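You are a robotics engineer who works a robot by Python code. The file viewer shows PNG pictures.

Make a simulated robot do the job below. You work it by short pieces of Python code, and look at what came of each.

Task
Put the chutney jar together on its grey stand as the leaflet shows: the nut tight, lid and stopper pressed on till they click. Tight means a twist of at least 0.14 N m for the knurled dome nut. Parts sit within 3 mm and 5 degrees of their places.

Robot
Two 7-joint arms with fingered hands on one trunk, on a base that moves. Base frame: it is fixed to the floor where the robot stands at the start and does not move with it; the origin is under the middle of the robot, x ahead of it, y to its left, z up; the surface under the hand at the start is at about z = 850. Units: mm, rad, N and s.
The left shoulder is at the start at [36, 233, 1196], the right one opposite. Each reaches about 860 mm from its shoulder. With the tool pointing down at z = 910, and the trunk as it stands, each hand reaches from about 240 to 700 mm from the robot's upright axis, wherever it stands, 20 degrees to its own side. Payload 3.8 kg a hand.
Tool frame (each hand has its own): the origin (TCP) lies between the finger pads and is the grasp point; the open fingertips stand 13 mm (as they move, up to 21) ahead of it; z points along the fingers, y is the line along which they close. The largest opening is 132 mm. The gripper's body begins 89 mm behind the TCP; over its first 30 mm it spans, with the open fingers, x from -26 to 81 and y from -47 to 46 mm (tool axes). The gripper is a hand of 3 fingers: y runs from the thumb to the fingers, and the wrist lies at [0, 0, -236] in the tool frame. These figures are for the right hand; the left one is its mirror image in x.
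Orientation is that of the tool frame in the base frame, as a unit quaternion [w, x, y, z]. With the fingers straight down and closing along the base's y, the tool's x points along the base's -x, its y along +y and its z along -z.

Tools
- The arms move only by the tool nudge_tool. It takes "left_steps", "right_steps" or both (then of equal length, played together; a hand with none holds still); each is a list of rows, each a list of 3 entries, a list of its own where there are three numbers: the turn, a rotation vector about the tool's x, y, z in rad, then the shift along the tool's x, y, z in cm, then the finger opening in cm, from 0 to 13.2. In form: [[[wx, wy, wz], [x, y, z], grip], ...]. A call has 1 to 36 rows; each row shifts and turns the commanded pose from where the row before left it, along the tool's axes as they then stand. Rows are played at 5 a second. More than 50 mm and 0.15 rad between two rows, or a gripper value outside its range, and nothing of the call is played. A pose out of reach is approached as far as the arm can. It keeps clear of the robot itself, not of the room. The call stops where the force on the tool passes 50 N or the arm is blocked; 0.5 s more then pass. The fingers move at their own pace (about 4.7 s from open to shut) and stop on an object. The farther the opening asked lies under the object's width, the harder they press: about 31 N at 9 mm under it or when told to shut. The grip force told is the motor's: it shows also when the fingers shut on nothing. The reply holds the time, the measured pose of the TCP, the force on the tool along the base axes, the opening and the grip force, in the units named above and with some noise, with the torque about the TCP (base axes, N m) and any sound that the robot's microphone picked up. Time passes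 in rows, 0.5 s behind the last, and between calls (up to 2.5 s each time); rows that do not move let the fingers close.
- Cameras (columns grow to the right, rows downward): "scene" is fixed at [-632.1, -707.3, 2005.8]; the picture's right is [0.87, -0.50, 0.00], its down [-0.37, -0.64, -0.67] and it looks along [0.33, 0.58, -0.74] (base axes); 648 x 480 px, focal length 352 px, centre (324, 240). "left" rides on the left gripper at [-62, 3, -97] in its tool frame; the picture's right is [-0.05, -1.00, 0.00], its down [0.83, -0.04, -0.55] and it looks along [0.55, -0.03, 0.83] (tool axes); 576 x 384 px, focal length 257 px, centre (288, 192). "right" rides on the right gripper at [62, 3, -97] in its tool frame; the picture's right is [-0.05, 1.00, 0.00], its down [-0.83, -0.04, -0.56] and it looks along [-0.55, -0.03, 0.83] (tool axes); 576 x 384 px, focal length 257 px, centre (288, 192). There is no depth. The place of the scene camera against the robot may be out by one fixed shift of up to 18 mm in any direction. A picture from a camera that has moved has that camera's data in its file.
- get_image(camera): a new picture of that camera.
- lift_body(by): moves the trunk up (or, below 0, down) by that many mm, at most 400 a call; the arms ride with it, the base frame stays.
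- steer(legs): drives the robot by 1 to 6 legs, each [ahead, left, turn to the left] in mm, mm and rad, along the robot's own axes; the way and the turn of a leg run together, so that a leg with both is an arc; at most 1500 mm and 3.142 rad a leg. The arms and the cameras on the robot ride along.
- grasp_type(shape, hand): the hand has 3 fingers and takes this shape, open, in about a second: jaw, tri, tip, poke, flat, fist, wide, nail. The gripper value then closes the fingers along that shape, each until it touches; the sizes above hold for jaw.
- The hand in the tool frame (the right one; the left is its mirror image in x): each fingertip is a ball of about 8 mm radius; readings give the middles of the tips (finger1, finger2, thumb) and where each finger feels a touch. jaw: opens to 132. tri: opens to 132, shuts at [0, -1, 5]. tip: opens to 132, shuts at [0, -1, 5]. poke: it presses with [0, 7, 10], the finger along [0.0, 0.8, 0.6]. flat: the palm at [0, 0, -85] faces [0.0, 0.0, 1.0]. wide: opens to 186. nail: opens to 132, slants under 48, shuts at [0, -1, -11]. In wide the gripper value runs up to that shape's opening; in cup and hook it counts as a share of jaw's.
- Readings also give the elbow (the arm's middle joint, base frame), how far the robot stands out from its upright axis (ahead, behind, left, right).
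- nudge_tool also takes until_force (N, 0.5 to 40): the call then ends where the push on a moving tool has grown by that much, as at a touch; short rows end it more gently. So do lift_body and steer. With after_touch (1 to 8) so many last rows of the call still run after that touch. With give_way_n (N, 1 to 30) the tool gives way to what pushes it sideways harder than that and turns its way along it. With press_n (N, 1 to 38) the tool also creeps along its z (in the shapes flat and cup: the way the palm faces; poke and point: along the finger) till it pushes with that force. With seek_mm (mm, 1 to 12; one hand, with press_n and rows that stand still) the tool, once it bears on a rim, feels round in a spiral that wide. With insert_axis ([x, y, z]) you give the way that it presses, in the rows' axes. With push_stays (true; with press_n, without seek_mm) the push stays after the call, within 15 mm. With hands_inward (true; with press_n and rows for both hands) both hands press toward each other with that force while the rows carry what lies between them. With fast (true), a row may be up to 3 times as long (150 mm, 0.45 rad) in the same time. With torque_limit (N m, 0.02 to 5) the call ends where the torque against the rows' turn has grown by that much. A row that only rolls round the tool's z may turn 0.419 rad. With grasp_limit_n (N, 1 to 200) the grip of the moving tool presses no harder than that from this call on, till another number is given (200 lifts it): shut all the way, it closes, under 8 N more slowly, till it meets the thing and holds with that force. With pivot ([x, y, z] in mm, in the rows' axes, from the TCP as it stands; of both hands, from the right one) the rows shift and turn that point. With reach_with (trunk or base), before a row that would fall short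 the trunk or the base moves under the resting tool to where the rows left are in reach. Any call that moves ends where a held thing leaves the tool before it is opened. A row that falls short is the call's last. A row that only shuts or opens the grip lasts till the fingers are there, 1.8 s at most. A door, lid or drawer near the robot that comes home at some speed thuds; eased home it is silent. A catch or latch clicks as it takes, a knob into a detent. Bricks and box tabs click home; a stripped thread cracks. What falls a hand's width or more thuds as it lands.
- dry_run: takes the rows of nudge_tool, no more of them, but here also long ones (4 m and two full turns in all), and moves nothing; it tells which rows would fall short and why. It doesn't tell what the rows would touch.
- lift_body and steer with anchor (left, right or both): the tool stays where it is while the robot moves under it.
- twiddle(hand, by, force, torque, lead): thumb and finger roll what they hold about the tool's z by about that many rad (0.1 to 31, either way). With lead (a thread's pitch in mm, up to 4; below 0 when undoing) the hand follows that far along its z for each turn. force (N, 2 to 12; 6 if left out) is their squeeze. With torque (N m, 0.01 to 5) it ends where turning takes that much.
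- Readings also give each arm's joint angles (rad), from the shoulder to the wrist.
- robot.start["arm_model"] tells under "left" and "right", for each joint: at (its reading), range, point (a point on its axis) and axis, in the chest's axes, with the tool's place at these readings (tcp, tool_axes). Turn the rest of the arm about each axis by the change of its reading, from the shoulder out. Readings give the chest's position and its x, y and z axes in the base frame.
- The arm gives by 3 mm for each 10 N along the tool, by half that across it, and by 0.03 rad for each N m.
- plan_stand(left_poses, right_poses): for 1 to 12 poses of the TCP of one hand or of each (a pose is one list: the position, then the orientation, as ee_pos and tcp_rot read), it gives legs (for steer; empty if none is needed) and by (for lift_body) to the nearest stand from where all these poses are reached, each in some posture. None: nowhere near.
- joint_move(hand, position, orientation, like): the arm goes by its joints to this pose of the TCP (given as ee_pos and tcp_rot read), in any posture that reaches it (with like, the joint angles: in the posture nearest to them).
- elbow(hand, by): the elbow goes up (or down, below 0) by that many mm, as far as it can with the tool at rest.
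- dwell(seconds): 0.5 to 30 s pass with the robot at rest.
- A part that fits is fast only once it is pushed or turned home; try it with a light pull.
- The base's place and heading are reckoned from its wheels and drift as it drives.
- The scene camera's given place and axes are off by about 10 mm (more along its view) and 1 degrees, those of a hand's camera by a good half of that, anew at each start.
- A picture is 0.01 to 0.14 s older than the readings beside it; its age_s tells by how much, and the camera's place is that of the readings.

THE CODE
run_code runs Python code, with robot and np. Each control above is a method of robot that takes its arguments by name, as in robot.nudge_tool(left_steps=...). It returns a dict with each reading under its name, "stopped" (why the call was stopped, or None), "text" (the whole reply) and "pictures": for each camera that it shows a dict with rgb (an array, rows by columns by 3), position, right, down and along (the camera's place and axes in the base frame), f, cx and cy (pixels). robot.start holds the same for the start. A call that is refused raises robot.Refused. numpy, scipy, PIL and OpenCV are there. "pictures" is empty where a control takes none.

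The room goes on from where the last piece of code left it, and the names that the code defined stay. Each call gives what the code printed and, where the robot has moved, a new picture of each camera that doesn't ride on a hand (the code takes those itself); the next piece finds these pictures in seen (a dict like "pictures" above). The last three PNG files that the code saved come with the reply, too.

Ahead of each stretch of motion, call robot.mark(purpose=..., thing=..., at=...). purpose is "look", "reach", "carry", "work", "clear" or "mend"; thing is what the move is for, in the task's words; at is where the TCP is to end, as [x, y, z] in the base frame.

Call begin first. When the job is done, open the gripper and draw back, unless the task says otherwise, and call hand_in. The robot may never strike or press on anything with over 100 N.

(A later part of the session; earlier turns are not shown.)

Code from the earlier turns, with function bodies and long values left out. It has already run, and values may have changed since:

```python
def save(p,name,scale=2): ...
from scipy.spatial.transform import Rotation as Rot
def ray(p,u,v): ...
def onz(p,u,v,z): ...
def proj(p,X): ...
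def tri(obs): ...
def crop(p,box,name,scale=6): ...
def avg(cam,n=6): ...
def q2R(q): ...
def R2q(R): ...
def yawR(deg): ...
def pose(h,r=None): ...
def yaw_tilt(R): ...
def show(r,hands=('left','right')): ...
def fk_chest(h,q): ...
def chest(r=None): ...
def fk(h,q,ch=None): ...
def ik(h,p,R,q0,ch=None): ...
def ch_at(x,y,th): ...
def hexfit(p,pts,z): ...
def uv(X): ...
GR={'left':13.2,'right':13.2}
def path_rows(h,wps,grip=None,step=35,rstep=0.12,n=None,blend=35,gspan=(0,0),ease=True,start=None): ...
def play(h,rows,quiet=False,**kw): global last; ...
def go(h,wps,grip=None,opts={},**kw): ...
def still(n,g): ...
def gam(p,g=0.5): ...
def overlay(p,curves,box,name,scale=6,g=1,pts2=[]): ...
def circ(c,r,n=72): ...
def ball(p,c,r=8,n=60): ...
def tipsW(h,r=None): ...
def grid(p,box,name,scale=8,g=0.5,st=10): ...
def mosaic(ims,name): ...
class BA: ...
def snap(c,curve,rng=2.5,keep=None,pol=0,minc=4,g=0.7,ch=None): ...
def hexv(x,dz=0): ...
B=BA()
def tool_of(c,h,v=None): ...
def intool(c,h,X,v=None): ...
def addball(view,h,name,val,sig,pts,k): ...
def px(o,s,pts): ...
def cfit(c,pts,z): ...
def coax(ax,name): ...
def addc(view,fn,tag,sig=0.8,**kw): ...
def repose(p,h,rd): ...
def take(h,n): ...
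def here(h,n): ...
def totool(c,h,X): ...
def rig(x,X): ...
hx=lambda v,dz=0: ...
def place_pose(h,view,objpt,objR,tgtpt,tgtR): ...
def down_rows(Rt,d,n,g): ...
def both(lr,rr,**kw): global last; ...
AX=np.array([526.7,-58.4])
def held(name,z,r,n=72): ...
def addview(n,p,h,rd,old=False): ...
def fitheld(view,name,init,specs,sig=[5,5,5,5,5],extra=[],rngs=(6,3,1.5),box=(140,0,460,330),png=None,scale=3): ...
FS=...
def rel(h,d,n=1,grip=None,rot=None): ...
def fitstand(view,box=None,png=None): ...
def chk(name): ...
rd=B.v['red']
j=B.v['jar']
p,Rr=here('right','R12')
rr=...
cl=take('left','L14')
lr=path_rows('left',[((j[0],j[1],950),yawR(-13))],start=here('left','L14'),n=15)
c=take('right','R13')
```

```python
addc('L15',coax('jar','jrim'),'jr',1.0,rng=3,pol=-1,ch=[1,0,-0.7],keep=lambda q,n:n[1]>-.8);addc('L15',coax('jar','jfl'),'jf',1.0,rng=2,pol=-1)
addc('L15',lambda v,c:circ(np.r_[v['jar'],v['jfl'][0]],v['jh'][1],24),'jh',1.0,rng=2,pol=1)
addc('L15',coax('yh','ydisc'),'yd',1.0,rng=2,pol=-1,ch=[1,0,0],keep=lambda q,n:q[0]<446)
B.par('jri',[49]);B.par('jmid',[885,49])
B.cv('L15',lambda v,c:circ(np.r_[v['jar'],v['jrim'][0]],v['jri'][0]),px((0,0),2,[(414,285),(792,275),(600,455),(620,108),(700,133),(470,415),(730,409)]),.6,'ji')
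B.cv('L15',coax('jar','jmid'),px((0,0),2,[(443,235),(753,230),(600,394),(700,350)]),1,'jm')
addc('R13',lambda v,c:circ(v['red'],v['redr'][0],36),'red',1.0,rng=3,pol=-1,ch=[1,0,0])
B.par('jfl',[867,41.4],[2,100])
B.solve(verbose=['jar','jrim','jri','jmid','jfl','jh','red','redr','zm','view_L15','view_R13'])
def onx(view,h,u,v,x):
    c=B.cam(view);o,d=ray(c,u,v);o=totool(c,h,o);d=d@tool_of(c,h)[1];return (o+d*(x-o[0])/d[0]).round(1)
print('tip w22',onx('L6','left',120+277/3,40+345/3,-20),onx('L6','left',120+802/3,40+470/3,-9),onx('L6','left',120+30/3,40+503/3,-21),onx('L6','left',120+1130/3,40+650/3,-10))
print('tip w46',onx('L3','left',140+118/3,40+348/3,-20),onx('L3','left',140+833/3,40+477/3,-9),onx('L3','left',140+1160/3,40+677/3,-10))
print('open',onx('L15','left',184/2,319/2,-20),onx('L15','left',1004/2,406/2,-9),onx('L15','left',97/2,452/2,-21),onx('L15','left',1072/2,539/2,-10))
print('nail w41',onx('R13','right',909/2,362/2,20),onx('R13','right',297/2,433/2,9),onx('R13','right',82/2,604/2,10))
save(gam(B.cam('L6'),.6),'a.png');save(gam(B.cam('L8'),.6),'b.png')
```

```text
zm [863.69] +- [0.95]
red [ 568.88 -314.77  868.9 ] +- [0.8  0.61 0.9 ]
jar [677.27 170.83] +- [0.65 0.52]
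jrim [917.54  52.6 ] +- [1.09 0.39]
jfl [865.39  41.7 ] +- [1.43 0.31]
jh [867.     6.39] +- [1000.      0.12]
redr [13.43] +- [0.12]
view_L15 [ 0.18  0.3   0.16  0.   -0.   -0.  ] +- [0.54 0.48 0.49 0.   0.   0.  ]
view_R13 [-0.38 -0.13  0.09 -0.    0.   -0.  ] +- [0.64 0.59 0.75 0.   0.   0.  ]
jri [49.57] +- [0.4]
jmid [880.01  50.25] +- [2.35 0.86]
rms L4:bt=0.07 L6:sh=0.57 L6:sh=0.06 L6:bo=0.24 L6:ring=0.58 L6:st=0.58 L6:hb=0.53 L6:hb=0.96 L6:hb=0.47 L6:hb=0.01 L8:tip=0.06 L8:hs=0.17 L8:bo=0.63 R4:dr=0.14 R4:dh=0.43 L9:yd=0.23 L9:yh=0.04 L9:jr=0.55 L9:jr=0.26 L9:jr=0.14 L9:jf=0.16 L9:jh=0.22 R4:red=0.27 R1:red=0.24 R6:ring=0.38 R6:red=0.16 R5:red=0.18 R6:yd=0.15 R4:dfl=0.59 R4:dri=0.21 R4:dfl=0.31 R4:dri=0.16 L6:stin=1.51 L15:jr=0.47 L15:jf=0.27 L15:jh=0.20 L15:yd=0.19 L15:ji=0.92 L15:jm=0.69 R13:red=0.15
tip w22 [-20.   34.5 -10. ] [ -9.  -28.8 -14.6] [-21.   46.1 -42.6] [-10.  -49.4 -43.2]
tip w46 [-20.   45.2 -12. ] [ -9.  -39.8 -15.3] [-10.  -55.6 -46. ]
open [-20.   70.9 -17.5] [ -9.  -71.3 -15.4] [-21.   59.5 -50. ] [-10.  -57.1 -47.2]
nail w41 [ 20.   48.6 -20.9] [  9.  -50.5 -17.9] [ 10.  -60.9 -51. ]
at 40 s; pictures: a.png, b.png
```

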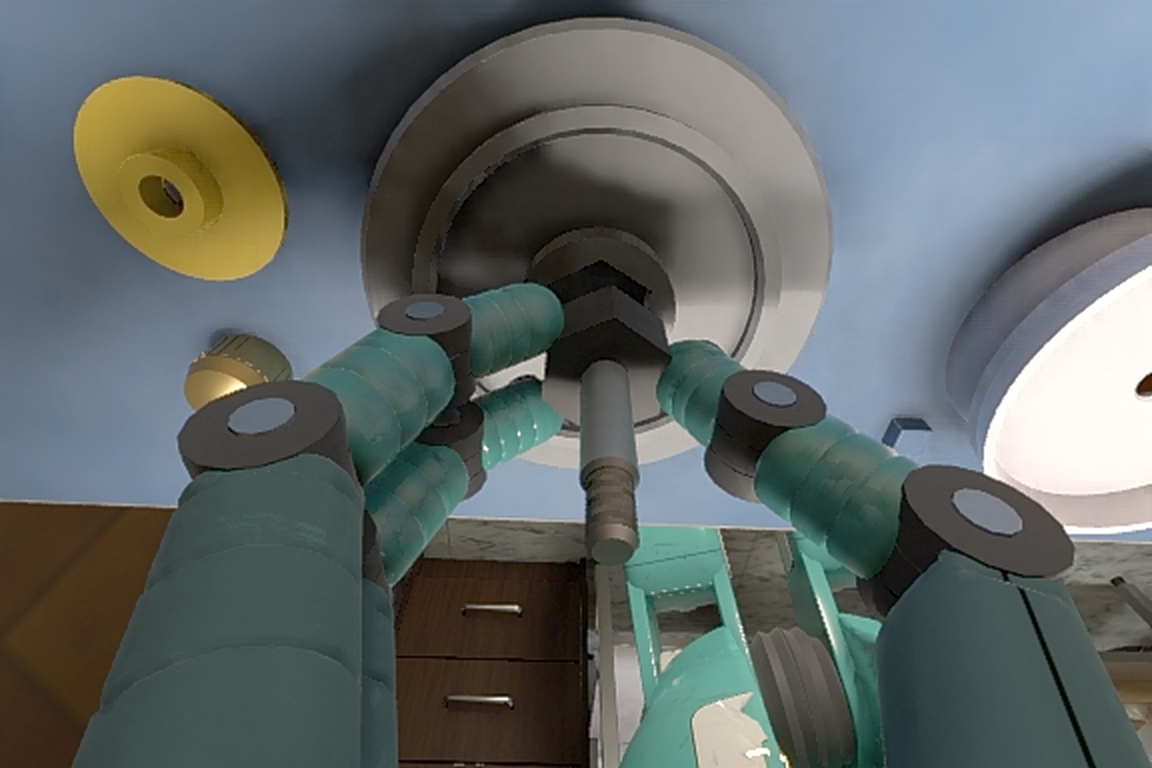

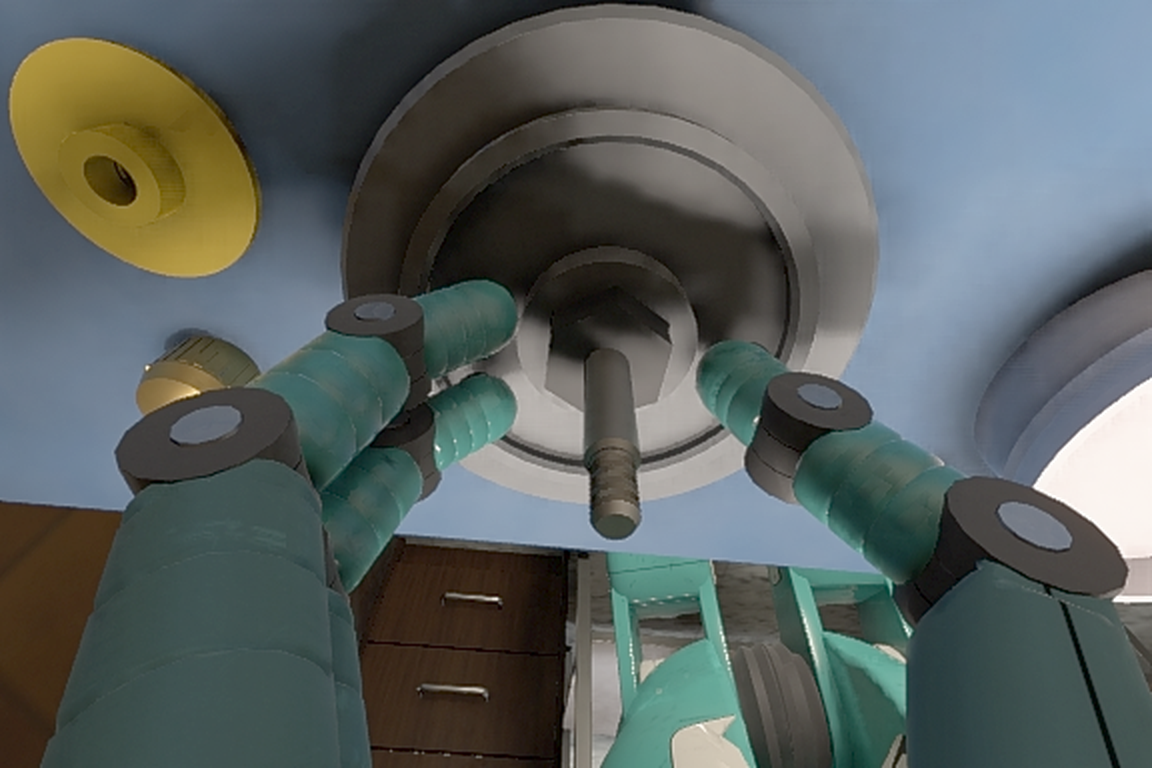

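```python
j=B.v['jar']
robot.mark(purpose='reach',thing='jar',at=[j[0],j[1],905])
go('left',[((j[0],j[1],905),yawR(-13))],grip=11.6,start=here('left','L15'),step=20,gspan=(0,1))
play('left',still(2,9.0),grasp_limit_n=16)
c=take('left','L16');overlay(c,[coax('jar','jrim')(B.v,c),coax('jar','jfl')(B.v,c),circ(np.r_[j,B.v['jfl'][0]],6.4,16)],(0,0,576,384),'b.png',2,.7)
```

```text
t 41.2 stopped: None
left pos [678.1, 168.9, 905.4] yaw,ty,tx [-12.74   0.01  -0.11] F [-0.4, 0.0, 0.2] T [-0.04, -0.01, 0.0] w 120.1 gf 14.1
   tips [[-11.7, 63.5, 5.6], [12.0, 65.1, 6.2], [-0.5, -66.6, 6.4]] q [1.656, 1.045, -1.655, 1.169, -1.3, 1.285, -1.374]
   left joints allow a turn about the tool's z of : [1.571, -4.538]
   elbow uv [ 322.  356. 1217.]
t 42.4 stopped: None
left pos [678.2, 169.0, 905.3] yaw,ty,tx [-12.74  -0.11  -0.01] F [0.6, 0.1, 0.4] T [0.0, -0.05, 0.01] w 99.3 gf 16.4
   tips [[-12.3, 57.3, 5.8], [11.9, 57.4, 4.5], [-0.4, -57.3, 4.8]] q [1.656, 1.047, -1.655, 1.171, -1.3, 1.285, -1.374]
   left_mean force : [0.06, 0.14, -0.1]
   left_touch : [[-10.6, 51.3, 5.8], [11.4, 50.9, 4.9], [0.1, -50.4, 3.4]]
   right_mean force : [-0.09, -0.07, 0.08]
   left joints allow a turn about the tool's z of : [1.571, -4.538]
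   elbow uv [ 322.  356. 1217.]
L16 tool est [678.2 169.6 905. ]
at 42 s; pictures: scene, b.png
```

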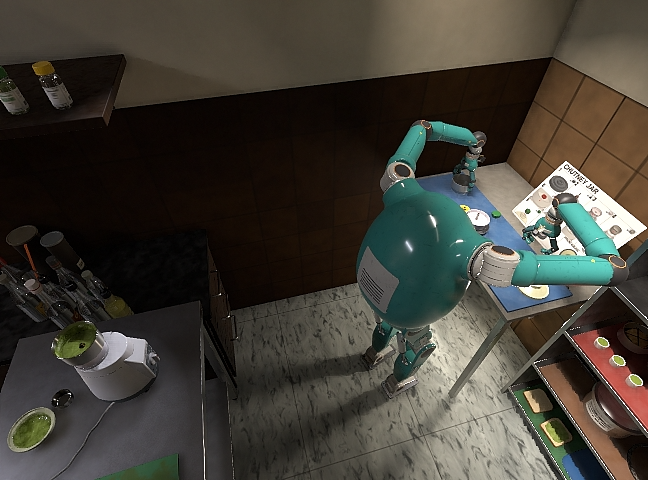

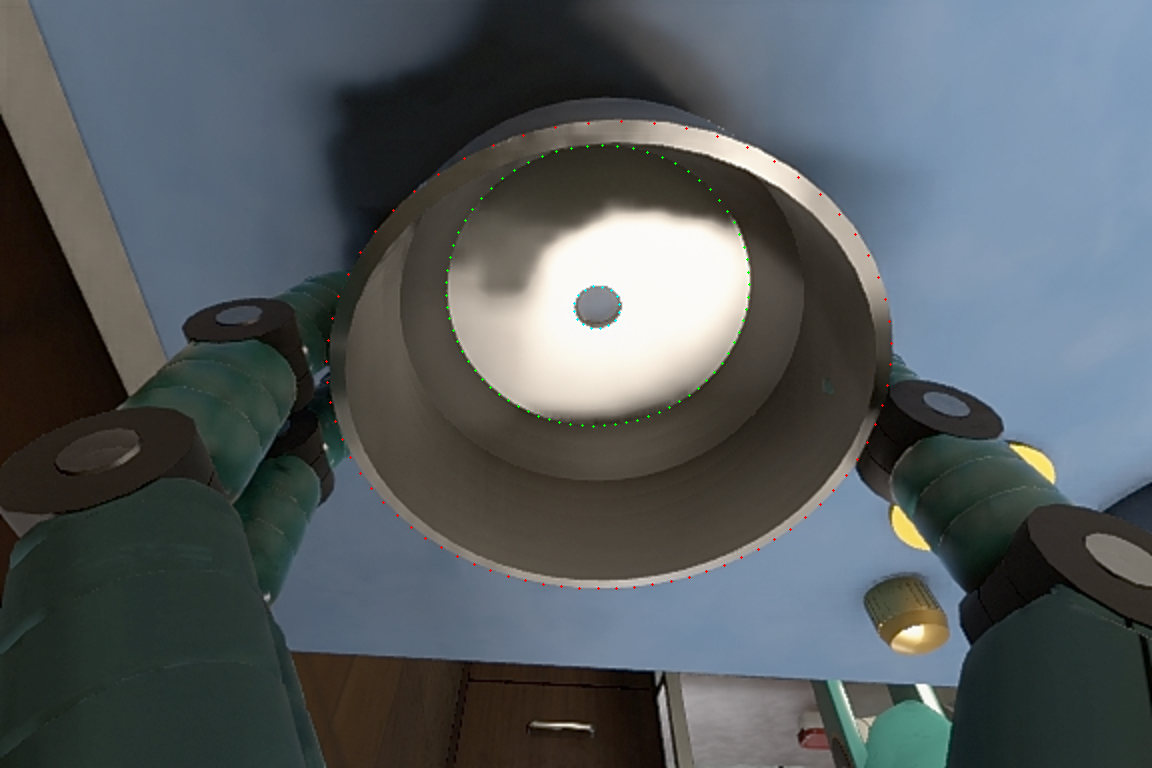

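```python
B.par('jar2',B.v['jar'],1.5)
addc('L16',coax('jar2','jrim'),'jr',1.0,rng=3,pol=-1,ch=[1,0,-0.7],keep=lambda q,n:abs(n[1])>.4);addc('L16',coax('jar2','jfl'),'jf',1.0,rng=2,pol=-1,keep=lambda q,n:-.3<n[1]<.8)
addc('L16',lambda v,c:circ(np.r_[v['jar2'],v['jfl'][0]],v['jh'][1],24),'jh',1.0,rng=2,pol=1)
addc('L16',lambda v,c:circ(np.r_[v['jar2'],v['jrim'][0]],v['jri'][0]),'ji',1.0,rng=3,pol=1,keep=lambda q,n:n[1]>.4 or (n[1]<-.4 and n[0]>0))
addc('L16',coax('yh','ydisc'),'yd',1.0,rng=2,pol=-1,ch=[1,0,0],keep=lambda q,n:(q[0]>515 and q[1]<236) or (q[0]<458 and q[1]>258))
B.solve(verbose=['jar','jar2','jrim','jri','jfl','jh','view_L16'])
JH=B.v['jrim'][0]-B.v['jfl'][0]
JS=[(JH,B.v['jrim'][1],dict(pol=-1,ch=[1,0,-0.7],keep=lambda q,n:n[1]>.4)),(JH,B.v['jri'][0],dict(pol=1,keep=lambda q,n:n[1]>.4 or (n[1]<-.4 and n[0]>0))),(0,B.v['jfl'][1],dict(pol=-1,keep=lambda q,n:-.3<n[1]<.8,minc=10)),(0,B.v['jh'][1],dict(pol=0))]
o=tool_of(B.cam('L16'),'left')[0];x0=fitheld('L16','hj',np.r_[B.v['jar2'],B.v['jfl'][0],0,0],JS).copy();joff=x0[:3]-o;print(joff)
AX=np.array([526.9,-58.3])
robot.mark(purpose='carry',thing='jar',at=[AX[0],AX[1],951])
p,_=here('left','L16');t=AX-joff[:2]
go('left',[((p[0],p[1],965),None),((t[0]+35,t[1]+55,1000),None),((t[0],t[1],996),yawR(-13))],start=here('left','L16'),step=30)
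c=take('left','L17');o=tool_of(c,'left')[0];x=fitheld('L17','hj',np.r_[o+joff,0,0],JS);print(x[:3]-o)
overlay(c,[held('hj',z,r)(B.v,c) for z,r,k in JS]+[circ(np.r_[AX,879],65.3),circ(np.r_[AX,920.3],53.55),coax('yh','ydisc')(B.v,c),circ(np.r_[AX,944],2.8,10)],(0,0,576,384),'a.png',2,.7)
```

```text
jar [677.44 170.83] +- [0.51 0.48]
jrim [917.71  52.55] +- [0.81 0.33]
jfl [865.6   41.65] +- [1.1  0.27]
jh [867.     6.44] +- [1000.      0.09]
jri [49.56] +- [0.32]
view_L16 [-0.17  0.15  0.19 -0.    0.   -0.  ] +- [0.59 0.51 0.45 0.   0.   0.  ]
jar2 [677.39 170.62] +- [0.72 0.54]
rms L6:st=0.58 L6:hb=0.53 L6:hb=0.96 L6:hb=0.45 L6:hb=0.01 L8:tip=0.07 L8:hs=0.18 L8:bo=0.63 R4:dr=0.15 R4:dh=0.43 L9:yd=0.22 L9:yh=0.04 L9:jr=0.56 L9:jr=0.27 L9:jr=0.14 L9:jf=0.16 L9:jh=0.25 R4:red=0.27 R1:red=0.24 R6:ring=0.38 R6:red=0.17 R5:red=0.18 R6:yd=0.16 R4:dfl=0.59 R4:dri=0.21 R4:dfl=0.31 R4:dri=0.16 L6:stin=1.51 L15:jr=0.46 L15:jf=0.27 L15:jh=0.19 L15:yd=0.19 L15:ji=0.92 L15:jm=0.69 R13:red=0.15 L16:jr=0.19 L16:jf=0.15 L16:jh=0.20 L16:ji=0.15 L16:yd=0.18
hj [677.31 170.65 865.54  -0.01   0.12] +- [0.11 0.05 0.09 0.16 0.13]
rms L16:hj=0.18 L16:hj=0.14 L16:hj=0.14 L16:hj=0.20
[ -0.673   0.9   -39.635]
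t 45.8 stopped: None
left pos [524.8, -57.8, 997.1] yaw,ty,tx [-13.1   -0.09  -0.24] F [-0.8, -0.2, -1.7] T [0.01, -0.01, -0.01] w 99.3 gf 16.4
   tips [[-12.3, 57.3, 5.8], [11.9, 57.4, 4.5], [-0.4, -57.3, 4.8]] q [1.96, 0.96, -1.604, 1.888, -1.292, 1.326, -0.525]
   left_touch : [[-9.9, 51.4, 5.4], [10.8, 52.3, 4.5], [0.2, -51.1, 2.3]]
   left joints allow a turn about the tool's z of : [2.443, -4.014]
   elbow uv [ 343.  311. 1297.]
L17 tool est [525.4 -58.  996.7]
hj [524.3  -57.09 957.13  -0.09   0.77] +- [0.11 0.05 0.09 0.16 0.14]
rms L17:hj=0.28 L17:hj=0.16 L17:hj=0.14 L17:hj=0.23
[ -1.104   0.867 -39.621]
at 46 s; pictures: scene, a.png
```

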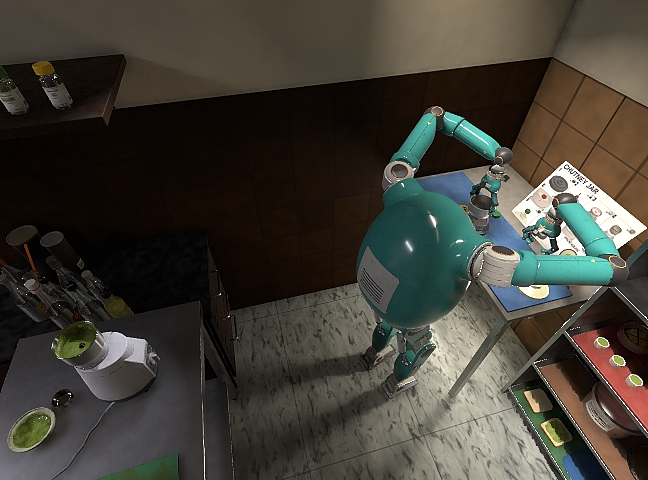

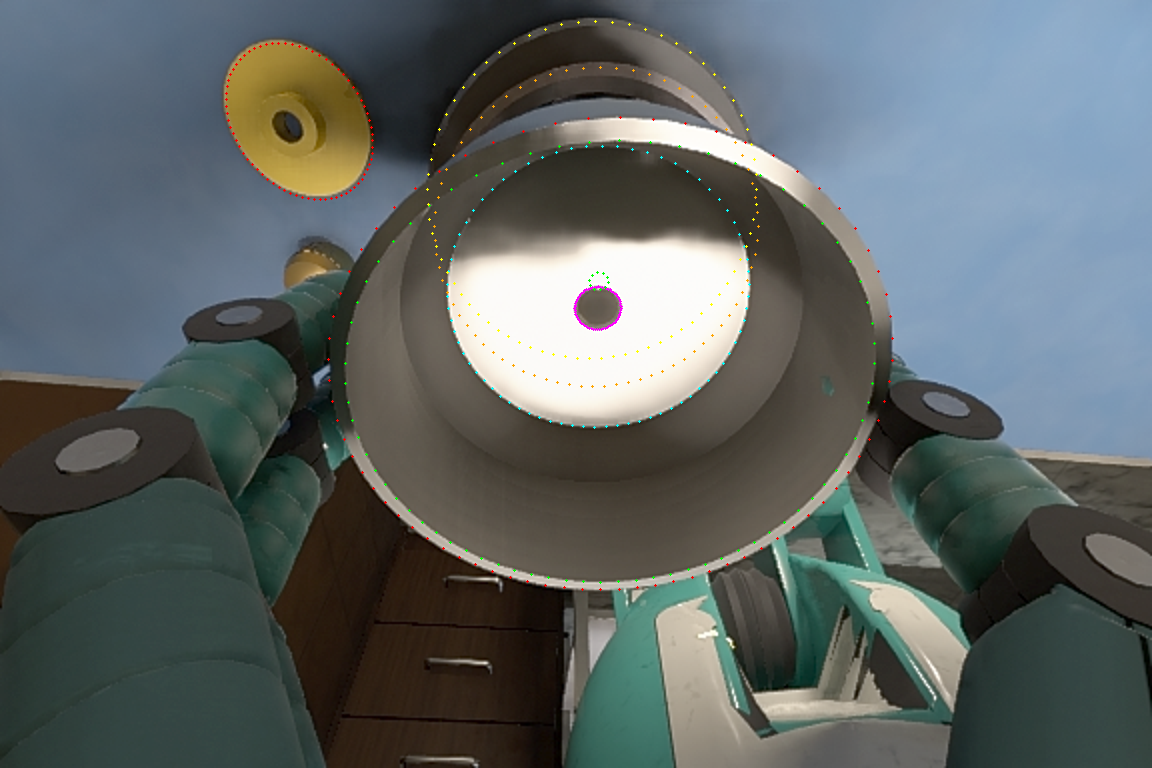

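```python
addc('L17',coax('yh','ydisc'),'yd',1.0,rng=3,pol=-1,ch=[1,0,-.7],keep=lambda q,n:n[0]<.3)
addc('L8',coax('yh','ydisc'),'yd',1.0,rng=3,pol=-1,ch=[1,0,-.7],keep=lambda q,n:n[0]<.3)
addc('L6',coax('yh','ydisc'),'yd',1.0,rng=3,pol=-1,ch=[1,0,-.7],keep=lambda q,n:n[0]<.3)
B.solve(verbose=['view_L17','sock','ax','yh','ydisc'])
c=B.cam('L17');o=tool_of(c,'left')[0];x=fitheld('L17','hj',np.r_[o+joff,0,0],JS).copy()
f=fitheld('L17','tmp',np.r_[AX,920.3,0,0],[(0,53.55,dict(pol=-1,keep=lambda q,n:n[1]<-.7 and n[0]<.1))],sig=[3,.5,.3,1e-3,1e-3],rngs=(3,2))
overlay(c,[circ(np.r_[AX,879],65.3),circ(np.r_[AX,920.3],53.55),coax('yh','ydisc')(B.v,c)],(100,0,400,110),'a.png',4,.7)
cr=take('right','R14');overlay(cr,[held('hj',-2,44)(B.v,c),circ(np.r_[AX,920.3],53.55),circ(np.r_[AX,944],2.8,10)],(0,0,576,384),'b.png',2,.7)
```

```text
sock [527.01 -58.23 891.7   15.51 -16.09] +- [0.39 0.42 0.45 0.11 0.29]
yh [578.05  48.43 874.55] +- [0.38 0.38 0.53]
ydisc [865.59  27.25] +- [0.43 0.06]
ax [526.49 -57.89] +- [0.6  0.43]
view_L17 [-0.84 -0.01  0.04  0.    0.    0.  ] +- [0.43 0.57 0.66 0.   0.   0.  ]
rms L6:hb=0.46 L6:hb=0.01 L8:tip=0.09 L8:hs=0.19 L8:bo=0.69 R4:dr=0.14 R4:dh=0.43 L9:yd=0.21 L9:yh=0.03 L9:jr=0.55 L9:jr=0.27 L9:jr=0.14 L9:jf=0.16 L9:jh=0.24 R4:red=0.27 R1:red=0.24 R6:ring=0.38 R6:red=0.16 R5:red=0.18 R6:yd=0.18 R4:dfl=0.58 R4:dri=0.22 R4:dfl=0.31 R4:dri=0.16 L6:stin=1.50 L15:jr=0.47 L15:jf=0.27 L15:jh=0.19 L15:yd=0.20 L15:ji=0.92 L15:jm=0.69 R13:red=0.15 L16:jr=0.20 L16:jf=0.15 L16:jh=0.20 L16:ji=0.14 L16:yd=0.15 L17:yd=0.11 L8:yd=0.22 L6:yd=0.19
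hj [523.39 -57.1  957.12  -0.07   0.81] +- [0.11 0.05 0.09 0.16 0.13]
rms L17:hj=0.28 L17:hj=0.16 L17:hj=0.14 L17:hj=0.23
tmp [527.08 -58.41 920.3    0.     0.  ] +- [0.13 0.4  0.3  0.   0.  ]
rms L17:tmp=0.13
R14 tool est [ 569.2 -315.3  942.1]
at 46 s; pictures: a.png, b.png
```

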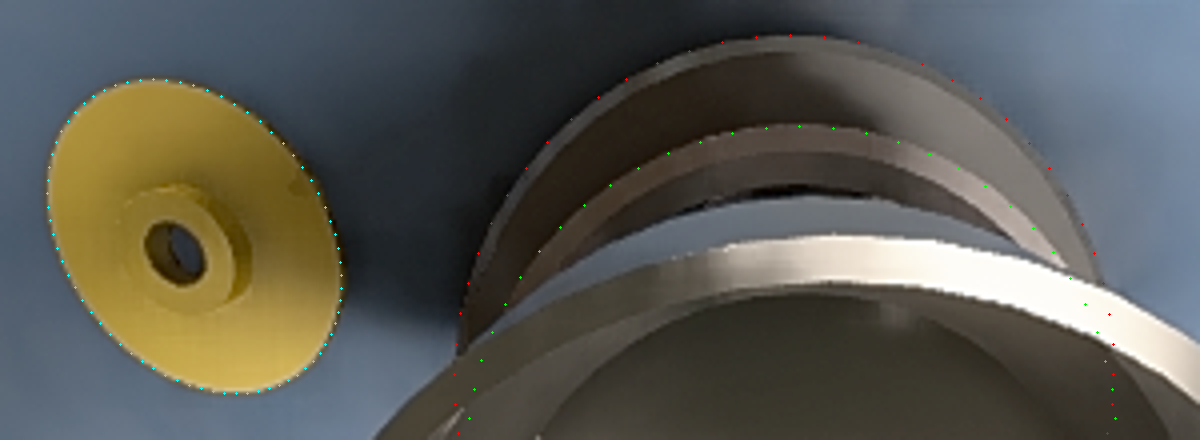

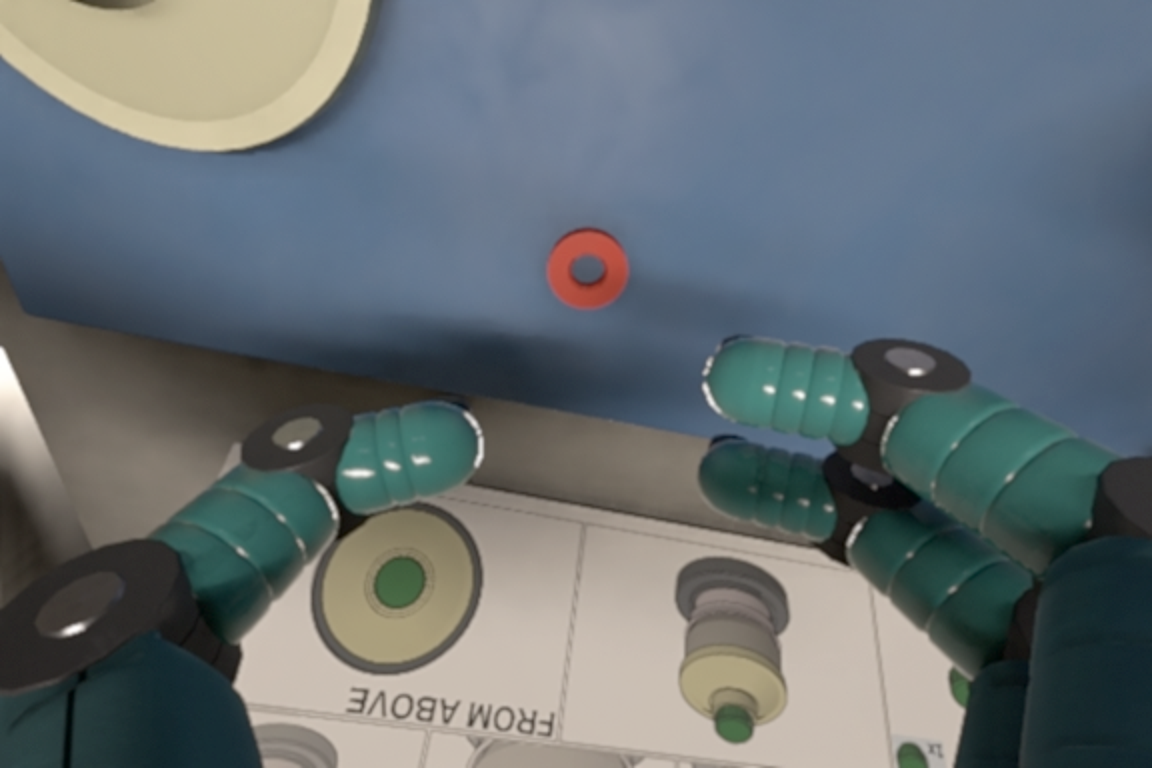

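```python
x=B.v['hj'];AX=np.array([527.0,-58.3])
pt,Rt=place_pose('left','L17',x[:3],Rot.from_rotvec(np.radians([x[3],x[4]-0.1,0])),np.r_[AX,950],Rot.identity())
rows=path_rows('left',[(pt,Rt)],start=here('left','L17'),n=3,ease=False)+down_rows(Rt,13,4,GR['left'])
play('left',rows,until_force=3)
c=take('left','L18');o=tool_of(c,'left')[0];x=fitheld('L18','hj',np.r_[o+joff,0,0],JS[:3]).copy()
f=fitheld('L18','tmp',np.r_[B.v['yh'][:2],B.v['ydisc'][0],0,0],[(0,B.v['ydisc'][1],dict(pol=-1,ch=[1,0,-.7],keep=lambda q,n:n[0]<.3))],sig=[3,3,1,1e-3,1e-3],rngs=(4,2));print('view err',f[:3]-np.r_[B.v['yh'][:2],B.v['ydisc'][0]])
overlay(c,[held('hj',z,r)(B.v,c) for z,r,k in JS]+[circ(np.r_[AX,944.3],2.8,10)],(260,115,340,195),'a.png',10,1)
```

```text
t 47.6 stopped: None
left pos [528.9, -58.1, 976.2] yaw,ty,tx [-13.1   -0.68  -0.08] F [-0.4, 0.0, -1.6] T [0.01, 0.0, 0.01] w 99.3 gf 15.5
   tips [[-12.3, 57.3, 5.8], [11.9, 57.4, 4.5], [-0.4, -57.3, 4.8]] q [1.941, 0.939, -1.639, 1.885, -1.332, 1.281, -0.517]
   left_touch : [[-10.1, 50.8, 5.4], [11.3, 52.0, 4.8], [0.4, -50.6, 3.0]]
   left joints allow a turn about the tool's z of : [2.443, -4.014]
   elbow uv [ 347.  312. 1290.]
L18 tool est [529.3 -58.1 976.6]
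hj [528.48 -57.07 936.87   0.13   0.23] +- [0.15 0.05 0.11 0.17 0.16]
rms L18:hj=0.30 L18:hj=0.17 L18:hj=0.13
tmp [578.5   49.21 865.25   0.     0.  ] +- [0.09 0.45 0.63 0.   0.  ]
rms L18:tmp=0.13
view err [ 0.448  0.776 -0.345]
at 48 s; pictures: scene, a.png
```

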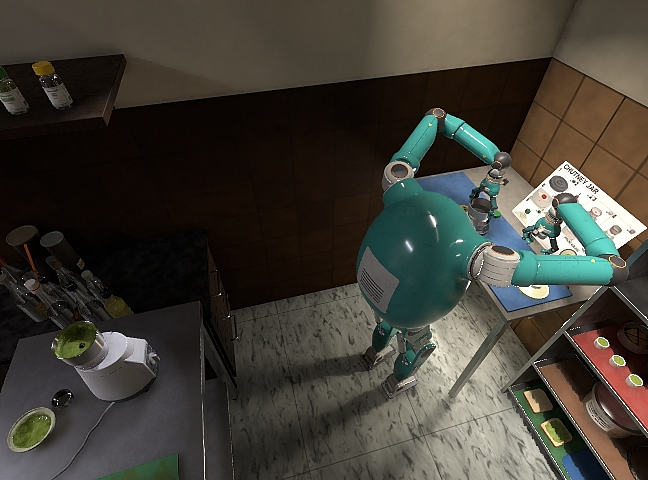

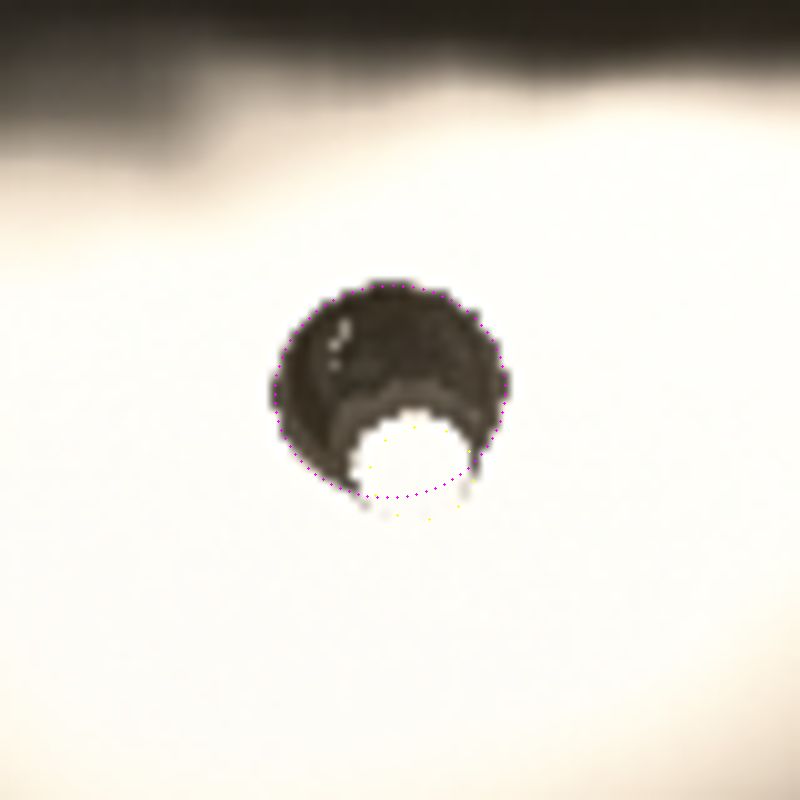

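```python
play('left',rel('left',[-0.9,-0.5,-4],1)+rel('left',[0,0,-17],4)+rel('left',[0,0,-8],5),until_force=4)
def chkj(n):
    c=take('left',n);o=tool_of(c,'left')[0];x=fitheld(n,'hj',np.r_[o+joff,0,0],JS[:3]).copy()
    f=fitheld(n,'tmp',np.r_[B.v['yh'][:2],B.v['ydisc'][0],0,0],[(0,B.v['ydisc'][1],dict(pol=-1,ch=[1,0,-.7],keep=lambda q,n:n[0]<.3))],sig=[3,3,1,1e-3,1e-3],rngs=(4,2));e=f[:3]-np.r_[B.v['yh'][:2],B.v['ydisc'][0]];print('view err',e,'jar',x[:3]-e,x[3:])
    overlay(c,[held('hj',z,r)(B.v,c) for z,r,k in JS]+[circ(np.r_[AX,944.3],2.8,10)],(0,0,576,384),'a.png',2,.8)
chkj('L19')
```

```text
t 50.0 stopped: stopped in row 9 (left hand): the force on the tool changed by as much as was asked; the commanded pose now lies on the row's line, as far along as the tool got
left pos [528.6, -59.3, 953.5] yaw,ty,tx [-13.1   -0.68  -0.08] F [1.1, 0.4, -0.1] T [-0.04, 0.0, -0.01] w 99.2 gf 15.9
   tips [[-12.3, 57.3, 5.8], [11.9, 57.4, 4.5], [-0.4, -57.3, 4.8]] q [1.901, 0.922, -1.656, 1.888, -1.379, 1.248, -0.496]
   left_touch : [[-9.7, 51.3, 6.7], [10.6, 52.6, 4.8], [-0.2, -50.6, 3.5]]
   left joints allow a turn about the tool's z of : [2.443, -4.014]
   stopped in row 9 (left hand) : the force on the tool changed by as much as was asked; the commanded pose now lies on the row's line, as far along as the tool got
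   elbow uv [ 354.  309. 1277.]
L19 tool est [529.1 -59.2 953.1]
hj [528.4  -58.23 913.58   0.13   0.07] +- [0.15 0.05 0.11 0.17 0.15]
rms L19:hj=0.30 L19:hj=0.16 L19:hj=0.16
tmp [579.19  49.09 865.37   0.    -0.  ] +- [0.08 0.44 0.55 0.   0.  ]
rms L19:tmp=0.09
view err [ 1.139  0.656 -0.219] jar [527.265 -58.883 913.799] [0.134 0.073]
at 50 s; pictures: scene, a.png
```

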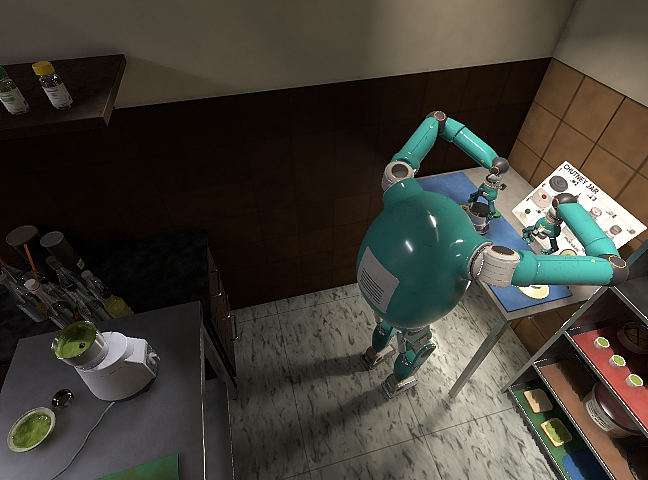

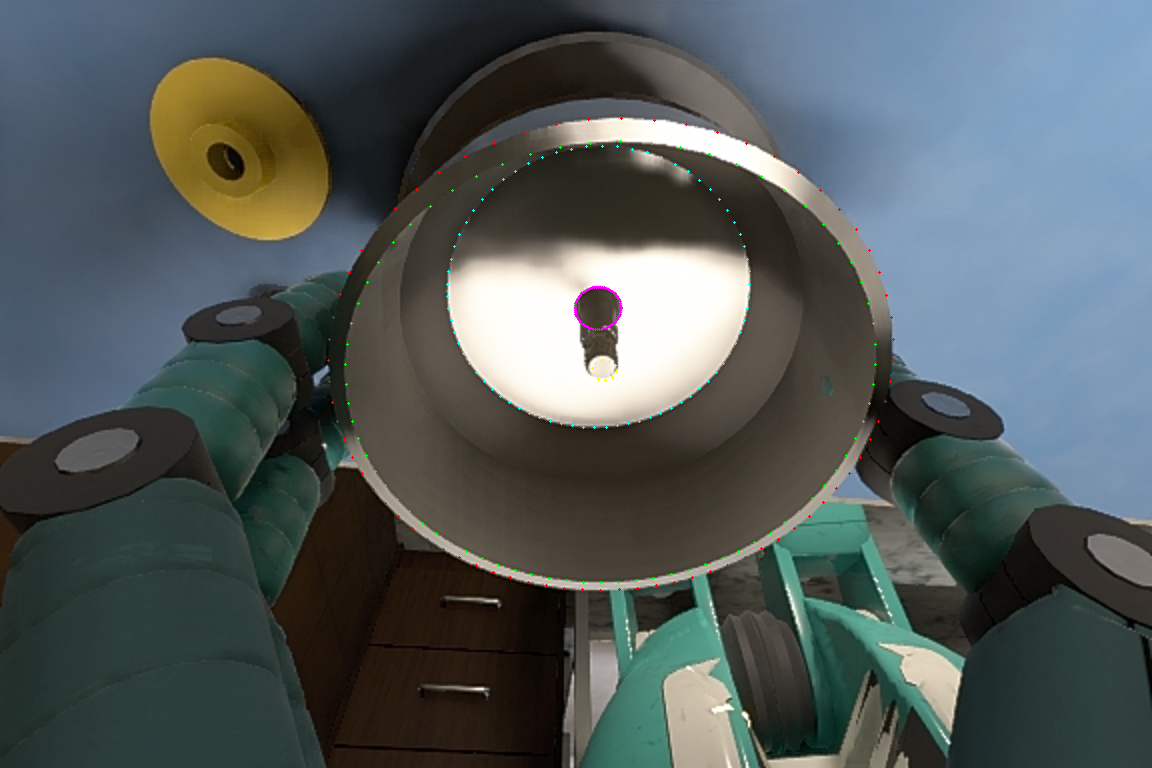

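```python
robot.mark(purpose='clear',thing='jar',at=[598,98,985])
play('left',still(1,12.4))
chkj('L20')
last=robot.grasp_type(shape='tip',hand='right');GR['right']=13.2
rd=B.v['red']
robot.mark(purpose='reach',thing='red washer',at=[rd[0],rd[1]-1.5,876])
p,Rr=here('left','L20')
lr=path_rows('left',[((p[0],p[1],1010),yawR(-13)),((598,98,985),yawR(55))],grip=4.0,gspan=(0.3,0.35),start=(p,Rr),n=16,blend=22,rstep=0.2)
rr=path_rows('right',[((rd[0],rd[1]-1.5,886),yawR(0))],grip=3.8,start=here('right','R14'),n=16)
both(lr,rr)
c=take('left','L21');overlay(c,[circ(np.r_[AX,965.7],52.55),circ(np.r_[AX,920.3],53.5),coax('yh','ydisc')(B.v,c)],(0,0,576,384),'b.png',2,.7)
c=take('right','R15');overlay(c,[circ(B.v['red'],13.4,24)]+[ball(c,intool(c,'right',t)) for t in last['right_fingertips']],(170,110,410,250),'c.png',5,.7)
```

```text
t 51.3 stopped: None
left pos [528.6, -59.3, 953.4] yaw,ty,tx [-13.1   -0.68  -0.08] F [-0.4, -0.3, 0.7] T [0.04, 0.02, 0.0] w 124.9 gf 0.0
   tips [[-11.9, 70.2, 5.6], [11.8, 70.4, 4.9], [-0.4, -71.9, 4.2]] q [1.901, 0.92, -1.656, 1.888, -1.379, 1.248, -0.496]
   left_mean force : [-0.1, -0.06, 0.27]
   right_mean force : [-0.05, -0.29, 0.03]
   left joints allow a turn about the tool's z of : [2.443, -4.014]
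   elbow uv [ 354.  309. 1277.]
L20 tool est [529.1 -59.4 953. ]
hj [528.34 -58.42 913.57   0.12   0.03] +- [0.15 0.05 0.1  0.16 0.15]
rms L20:hj=0.22 L20:hj=0.18 L20:hj=0.17
tmp [579.11  48.85 865.35   0.    -0.  ] +- [0.08 0.48 0.59 0.   0.  ]
rms L20:tmp=0.08
view err [ 1.056  0.414 -0.24 ] jar [527.288 -58.832 913.814] [0.122 0.027]
t 55.9 stopped: None
left pos [597.3, 98.4, 984.9] yaw,ty,tx [54.77 -0.15 -0.05] F [-0.5, -0.2, -0.3] T [0.03, 0.0, 0.03] w 39.0 gf 0.1
   tips [[-12.8, 28.0, 5.5], [12.0, 26.6, 5.2], [-0.1, -29.0, 4.2]] q [1.925, 1.201, -1.761, 1.665, -1.255, 1.3, 0.157]
right pos [568.1, -316.2, 886.0] yaw,ty,tx [-0.11 -0.23 -0.11] F [0.3, 0.5, 0.2] T [0.0, 0.02, -0.03] w 37.0 gf 0.2
   tips [[11.7, 26.8, 4.8], [-12.1, 27.0, 5.2], [0.4, -28.1, 4.5]] q [1.388, 0.929, -1.197, 1.747, 1.443, -1.506, -0.471]
   left joints allow a turn about the tool's z of : [3.142, -3.142]
   right joints allow a turn about the tool's z of : [3.491, -2.443]
[ 284.  368. 1293.] [ 537. -442. 1143.]
L21 tool est [598.   98.6 985. ]
R15 tool est [ 568.5 -316.2  886. ]
at 56 s; pictures: scene, a.png, b.png, c.png
```

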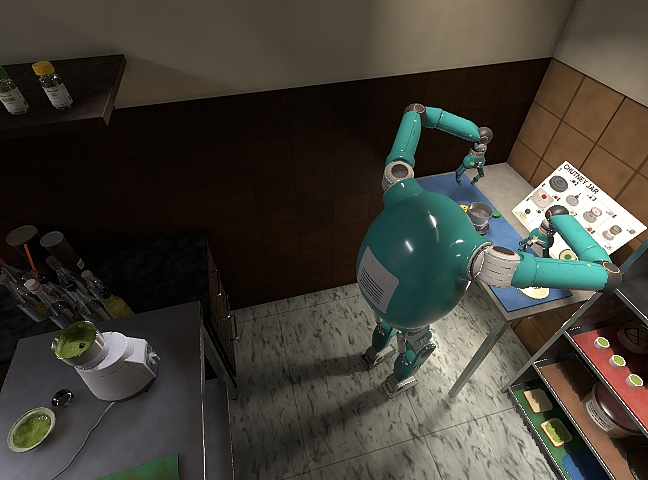

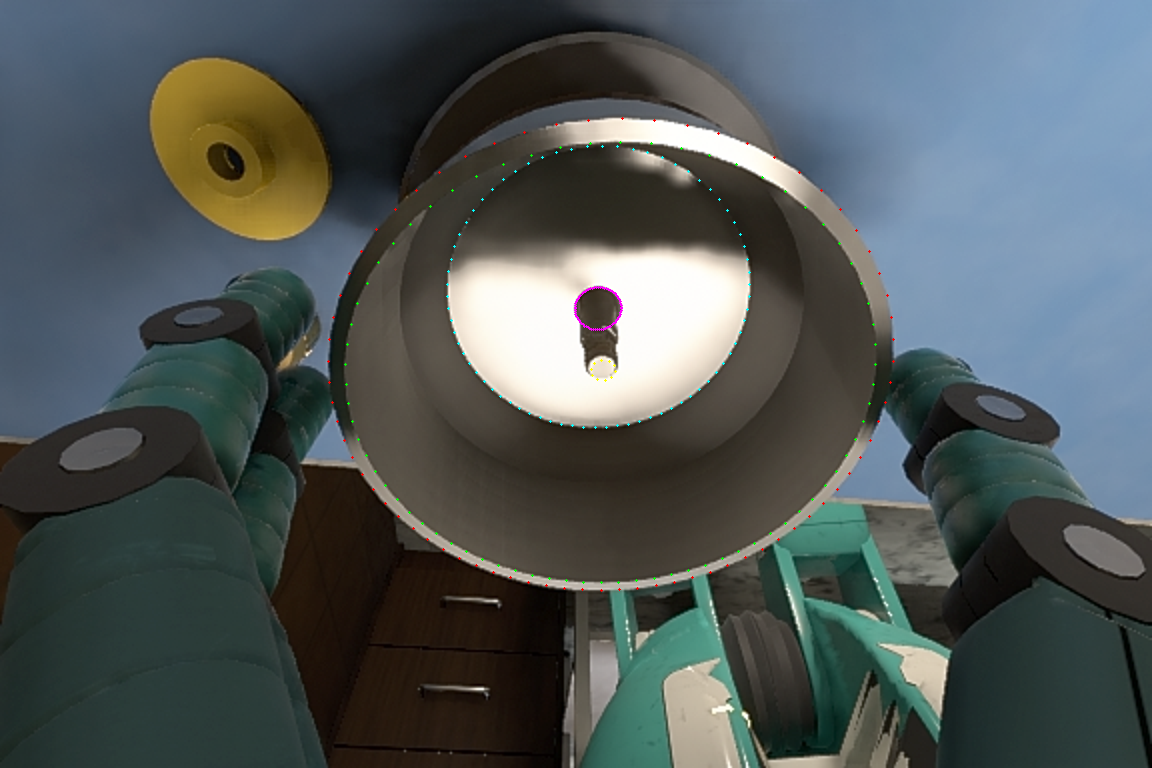

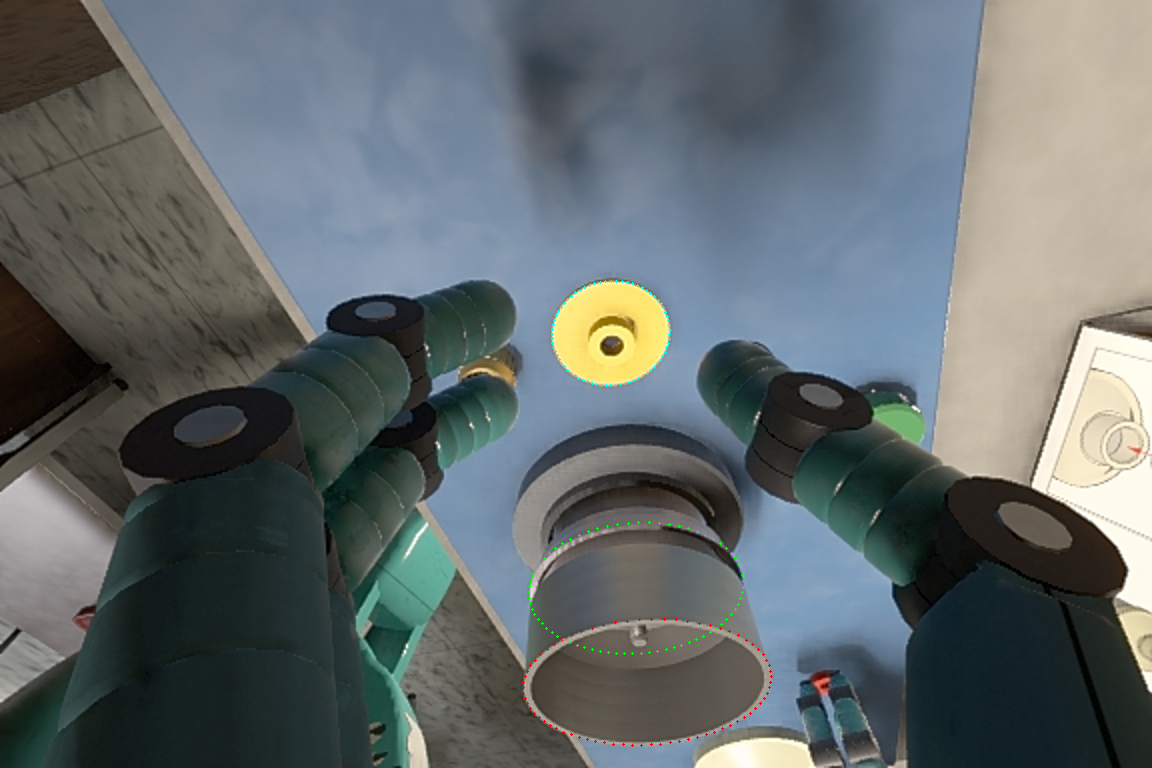

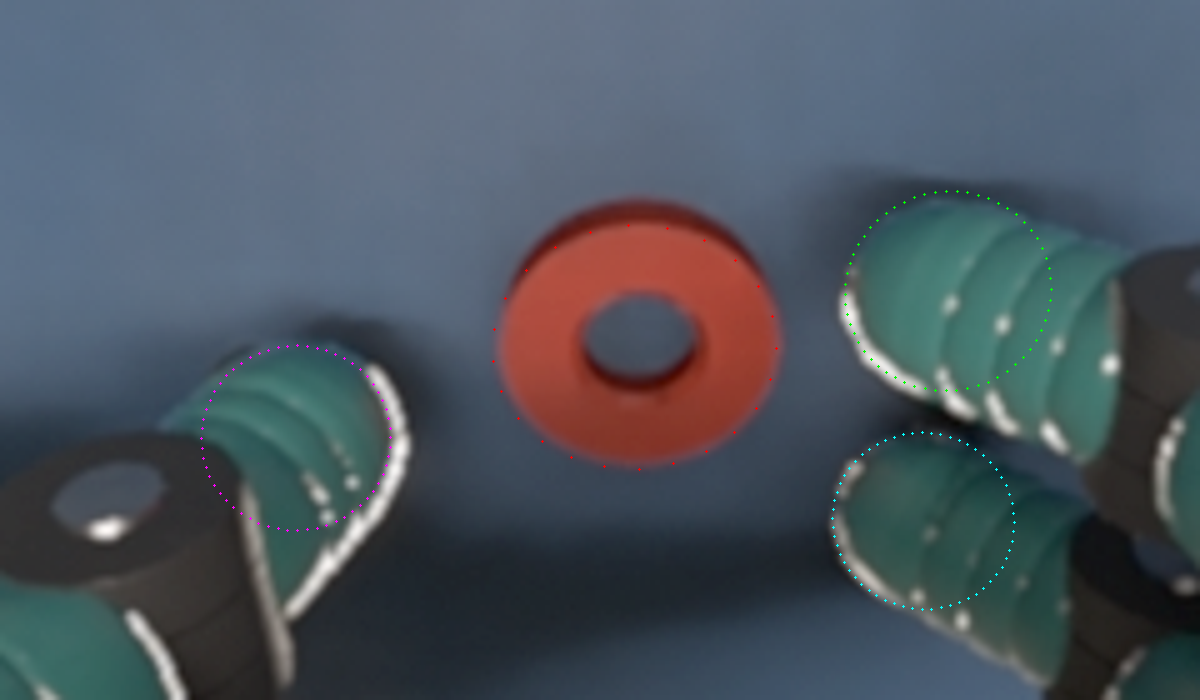

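```python
addc('R15',lambda v,c:circ(v['red'],v['redr'][0],36),'red',1.0,rng=2,pol=-1,ch=[1,0,0])
addc('R15',lambda v,c:circ(np.r_[v['red'][:2],v['zm']],v['redr'][0],72),'redb',1.0,rng=2,pol=-1,ch=[1,0,-1],keep=lambda q,n:n[1]<-.75)
addc('L21',coax('yh','ydisc'),'yd',1.0,rng=2,pol=-1,ch=[1,0,0])
B.pt('L21',lambda v,c:v['yh'],[(612/2,346/2)],.5,'yh')
B.solve(verbose=['red','redr','zm','view_R15','m_left','m_right'])
c=B.cam('R15');w=totool(c,'right',B.v['red']);print(w)
p,Rr=here('right','R15');d=np.r_[B.v['red'][:2]+[0,-1.5]-p[:2],-7];print(d)
play('right',rel('right',d,2)+rel('right',[0,0,-6],4),until_force=2.5)
c=take('right','R16');overlay(c,[circ(B.v['red'],13.4,24)],(170,110,410,250),'a.png',5,.7)
```

```text
m_left [-7.558 -2.033  5.124  0.002  0.003 -0.003  0.   ] +- [0.294 0.241 0.356 0.002 0.001 0.001 0.001]
m_right [-2.082 -5.628  7.775  0.008 -0.004  0.     0.001] +- [0.408 0.346 0.379 0.002 0.002 0.002 0.001]
zm [864.05] +- [0.67]
red [ 569.15 -314.73  868.45] +- [0.65 0.52 0.63]
redr [13.42] +- [0.1]
view_R15 [ 0.11 -0.4   0.22 -0.   -0.   -0.  ] +- [0.6  0.52 0.63 0.   0.   0.  ]
rms L8:bo=0.68 R4:dr=0.14 R4:dh=0.43 L9:yd=0.21 L9:yh=0.03 L9:jr=0.55 L9:jr=0.26 L9:jr=0.14 L9:jf=0.16 L9:jh=0.25 R4:red=0.28 R1:red=0.25 R6:ring=0.38 R6:red=0.18 R5:red=0.18 R6:yd=0.19 R4:dfl=0.60 R4:dri=0.21 R4:dfl=0.31 R4:dri=0.16 L6:stin=1.51 L15:jr=0.46 L15:jf=0.27 L15:jh=0.19 L15:yd=0.20 L15:ji=0.92 L15:jm=0.69 R13:red=0.13 L16:jr=0.20 L16:jf=0.15 L16:jh=0.20 L16:ji=0.14 L16:yd=0.15 L17:yd=0.11 L8:yd=0.22 L6:yd=0.20 R15:red=0.08 R15:redb=0.39 L21:yd=0.12 L21:yh=0.06
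[-0.429  1.917 17.773]
[ 0.504  0.379 -7.   ]
t 57.5 stopped: stopped in row 5 (right hand): the force on the tool changed by as much as was asked; the commanded pose now lies on the row's line, as far along as the tool got
right pos [570.0, -315.3, 876.1] yaw,ty,tx [-0.11 -0.23 -0.11] F [-0.1, -0.6, 0.2] T [0.03, 0.03, -0.01] w 38.8 gf 0.1
   tips [[11.7, 26.8, 4.8], [-12.1, 27.0, 5.2], [0.3, -28.0, 3.5]] q [1.375, 0.918, -1.204, 1.737, 1.428, -1.494, -0.473]
   right_touch : [None, [-7.8, 26.5, 15.2], None]
   right joints allow a turn about the tool's z of : [3.491, -2.443]
   stopped in row 5 (right hand) : the force on the tool changed by as much as was asked; the commanded pose now lies on the row's line, as far along as the tool got
   elbow uv [ 542. -443. 1142.]
R16 tool est [ 569.6 -315.3  876.6]
at 57 s; pictures: scene, a.png
```

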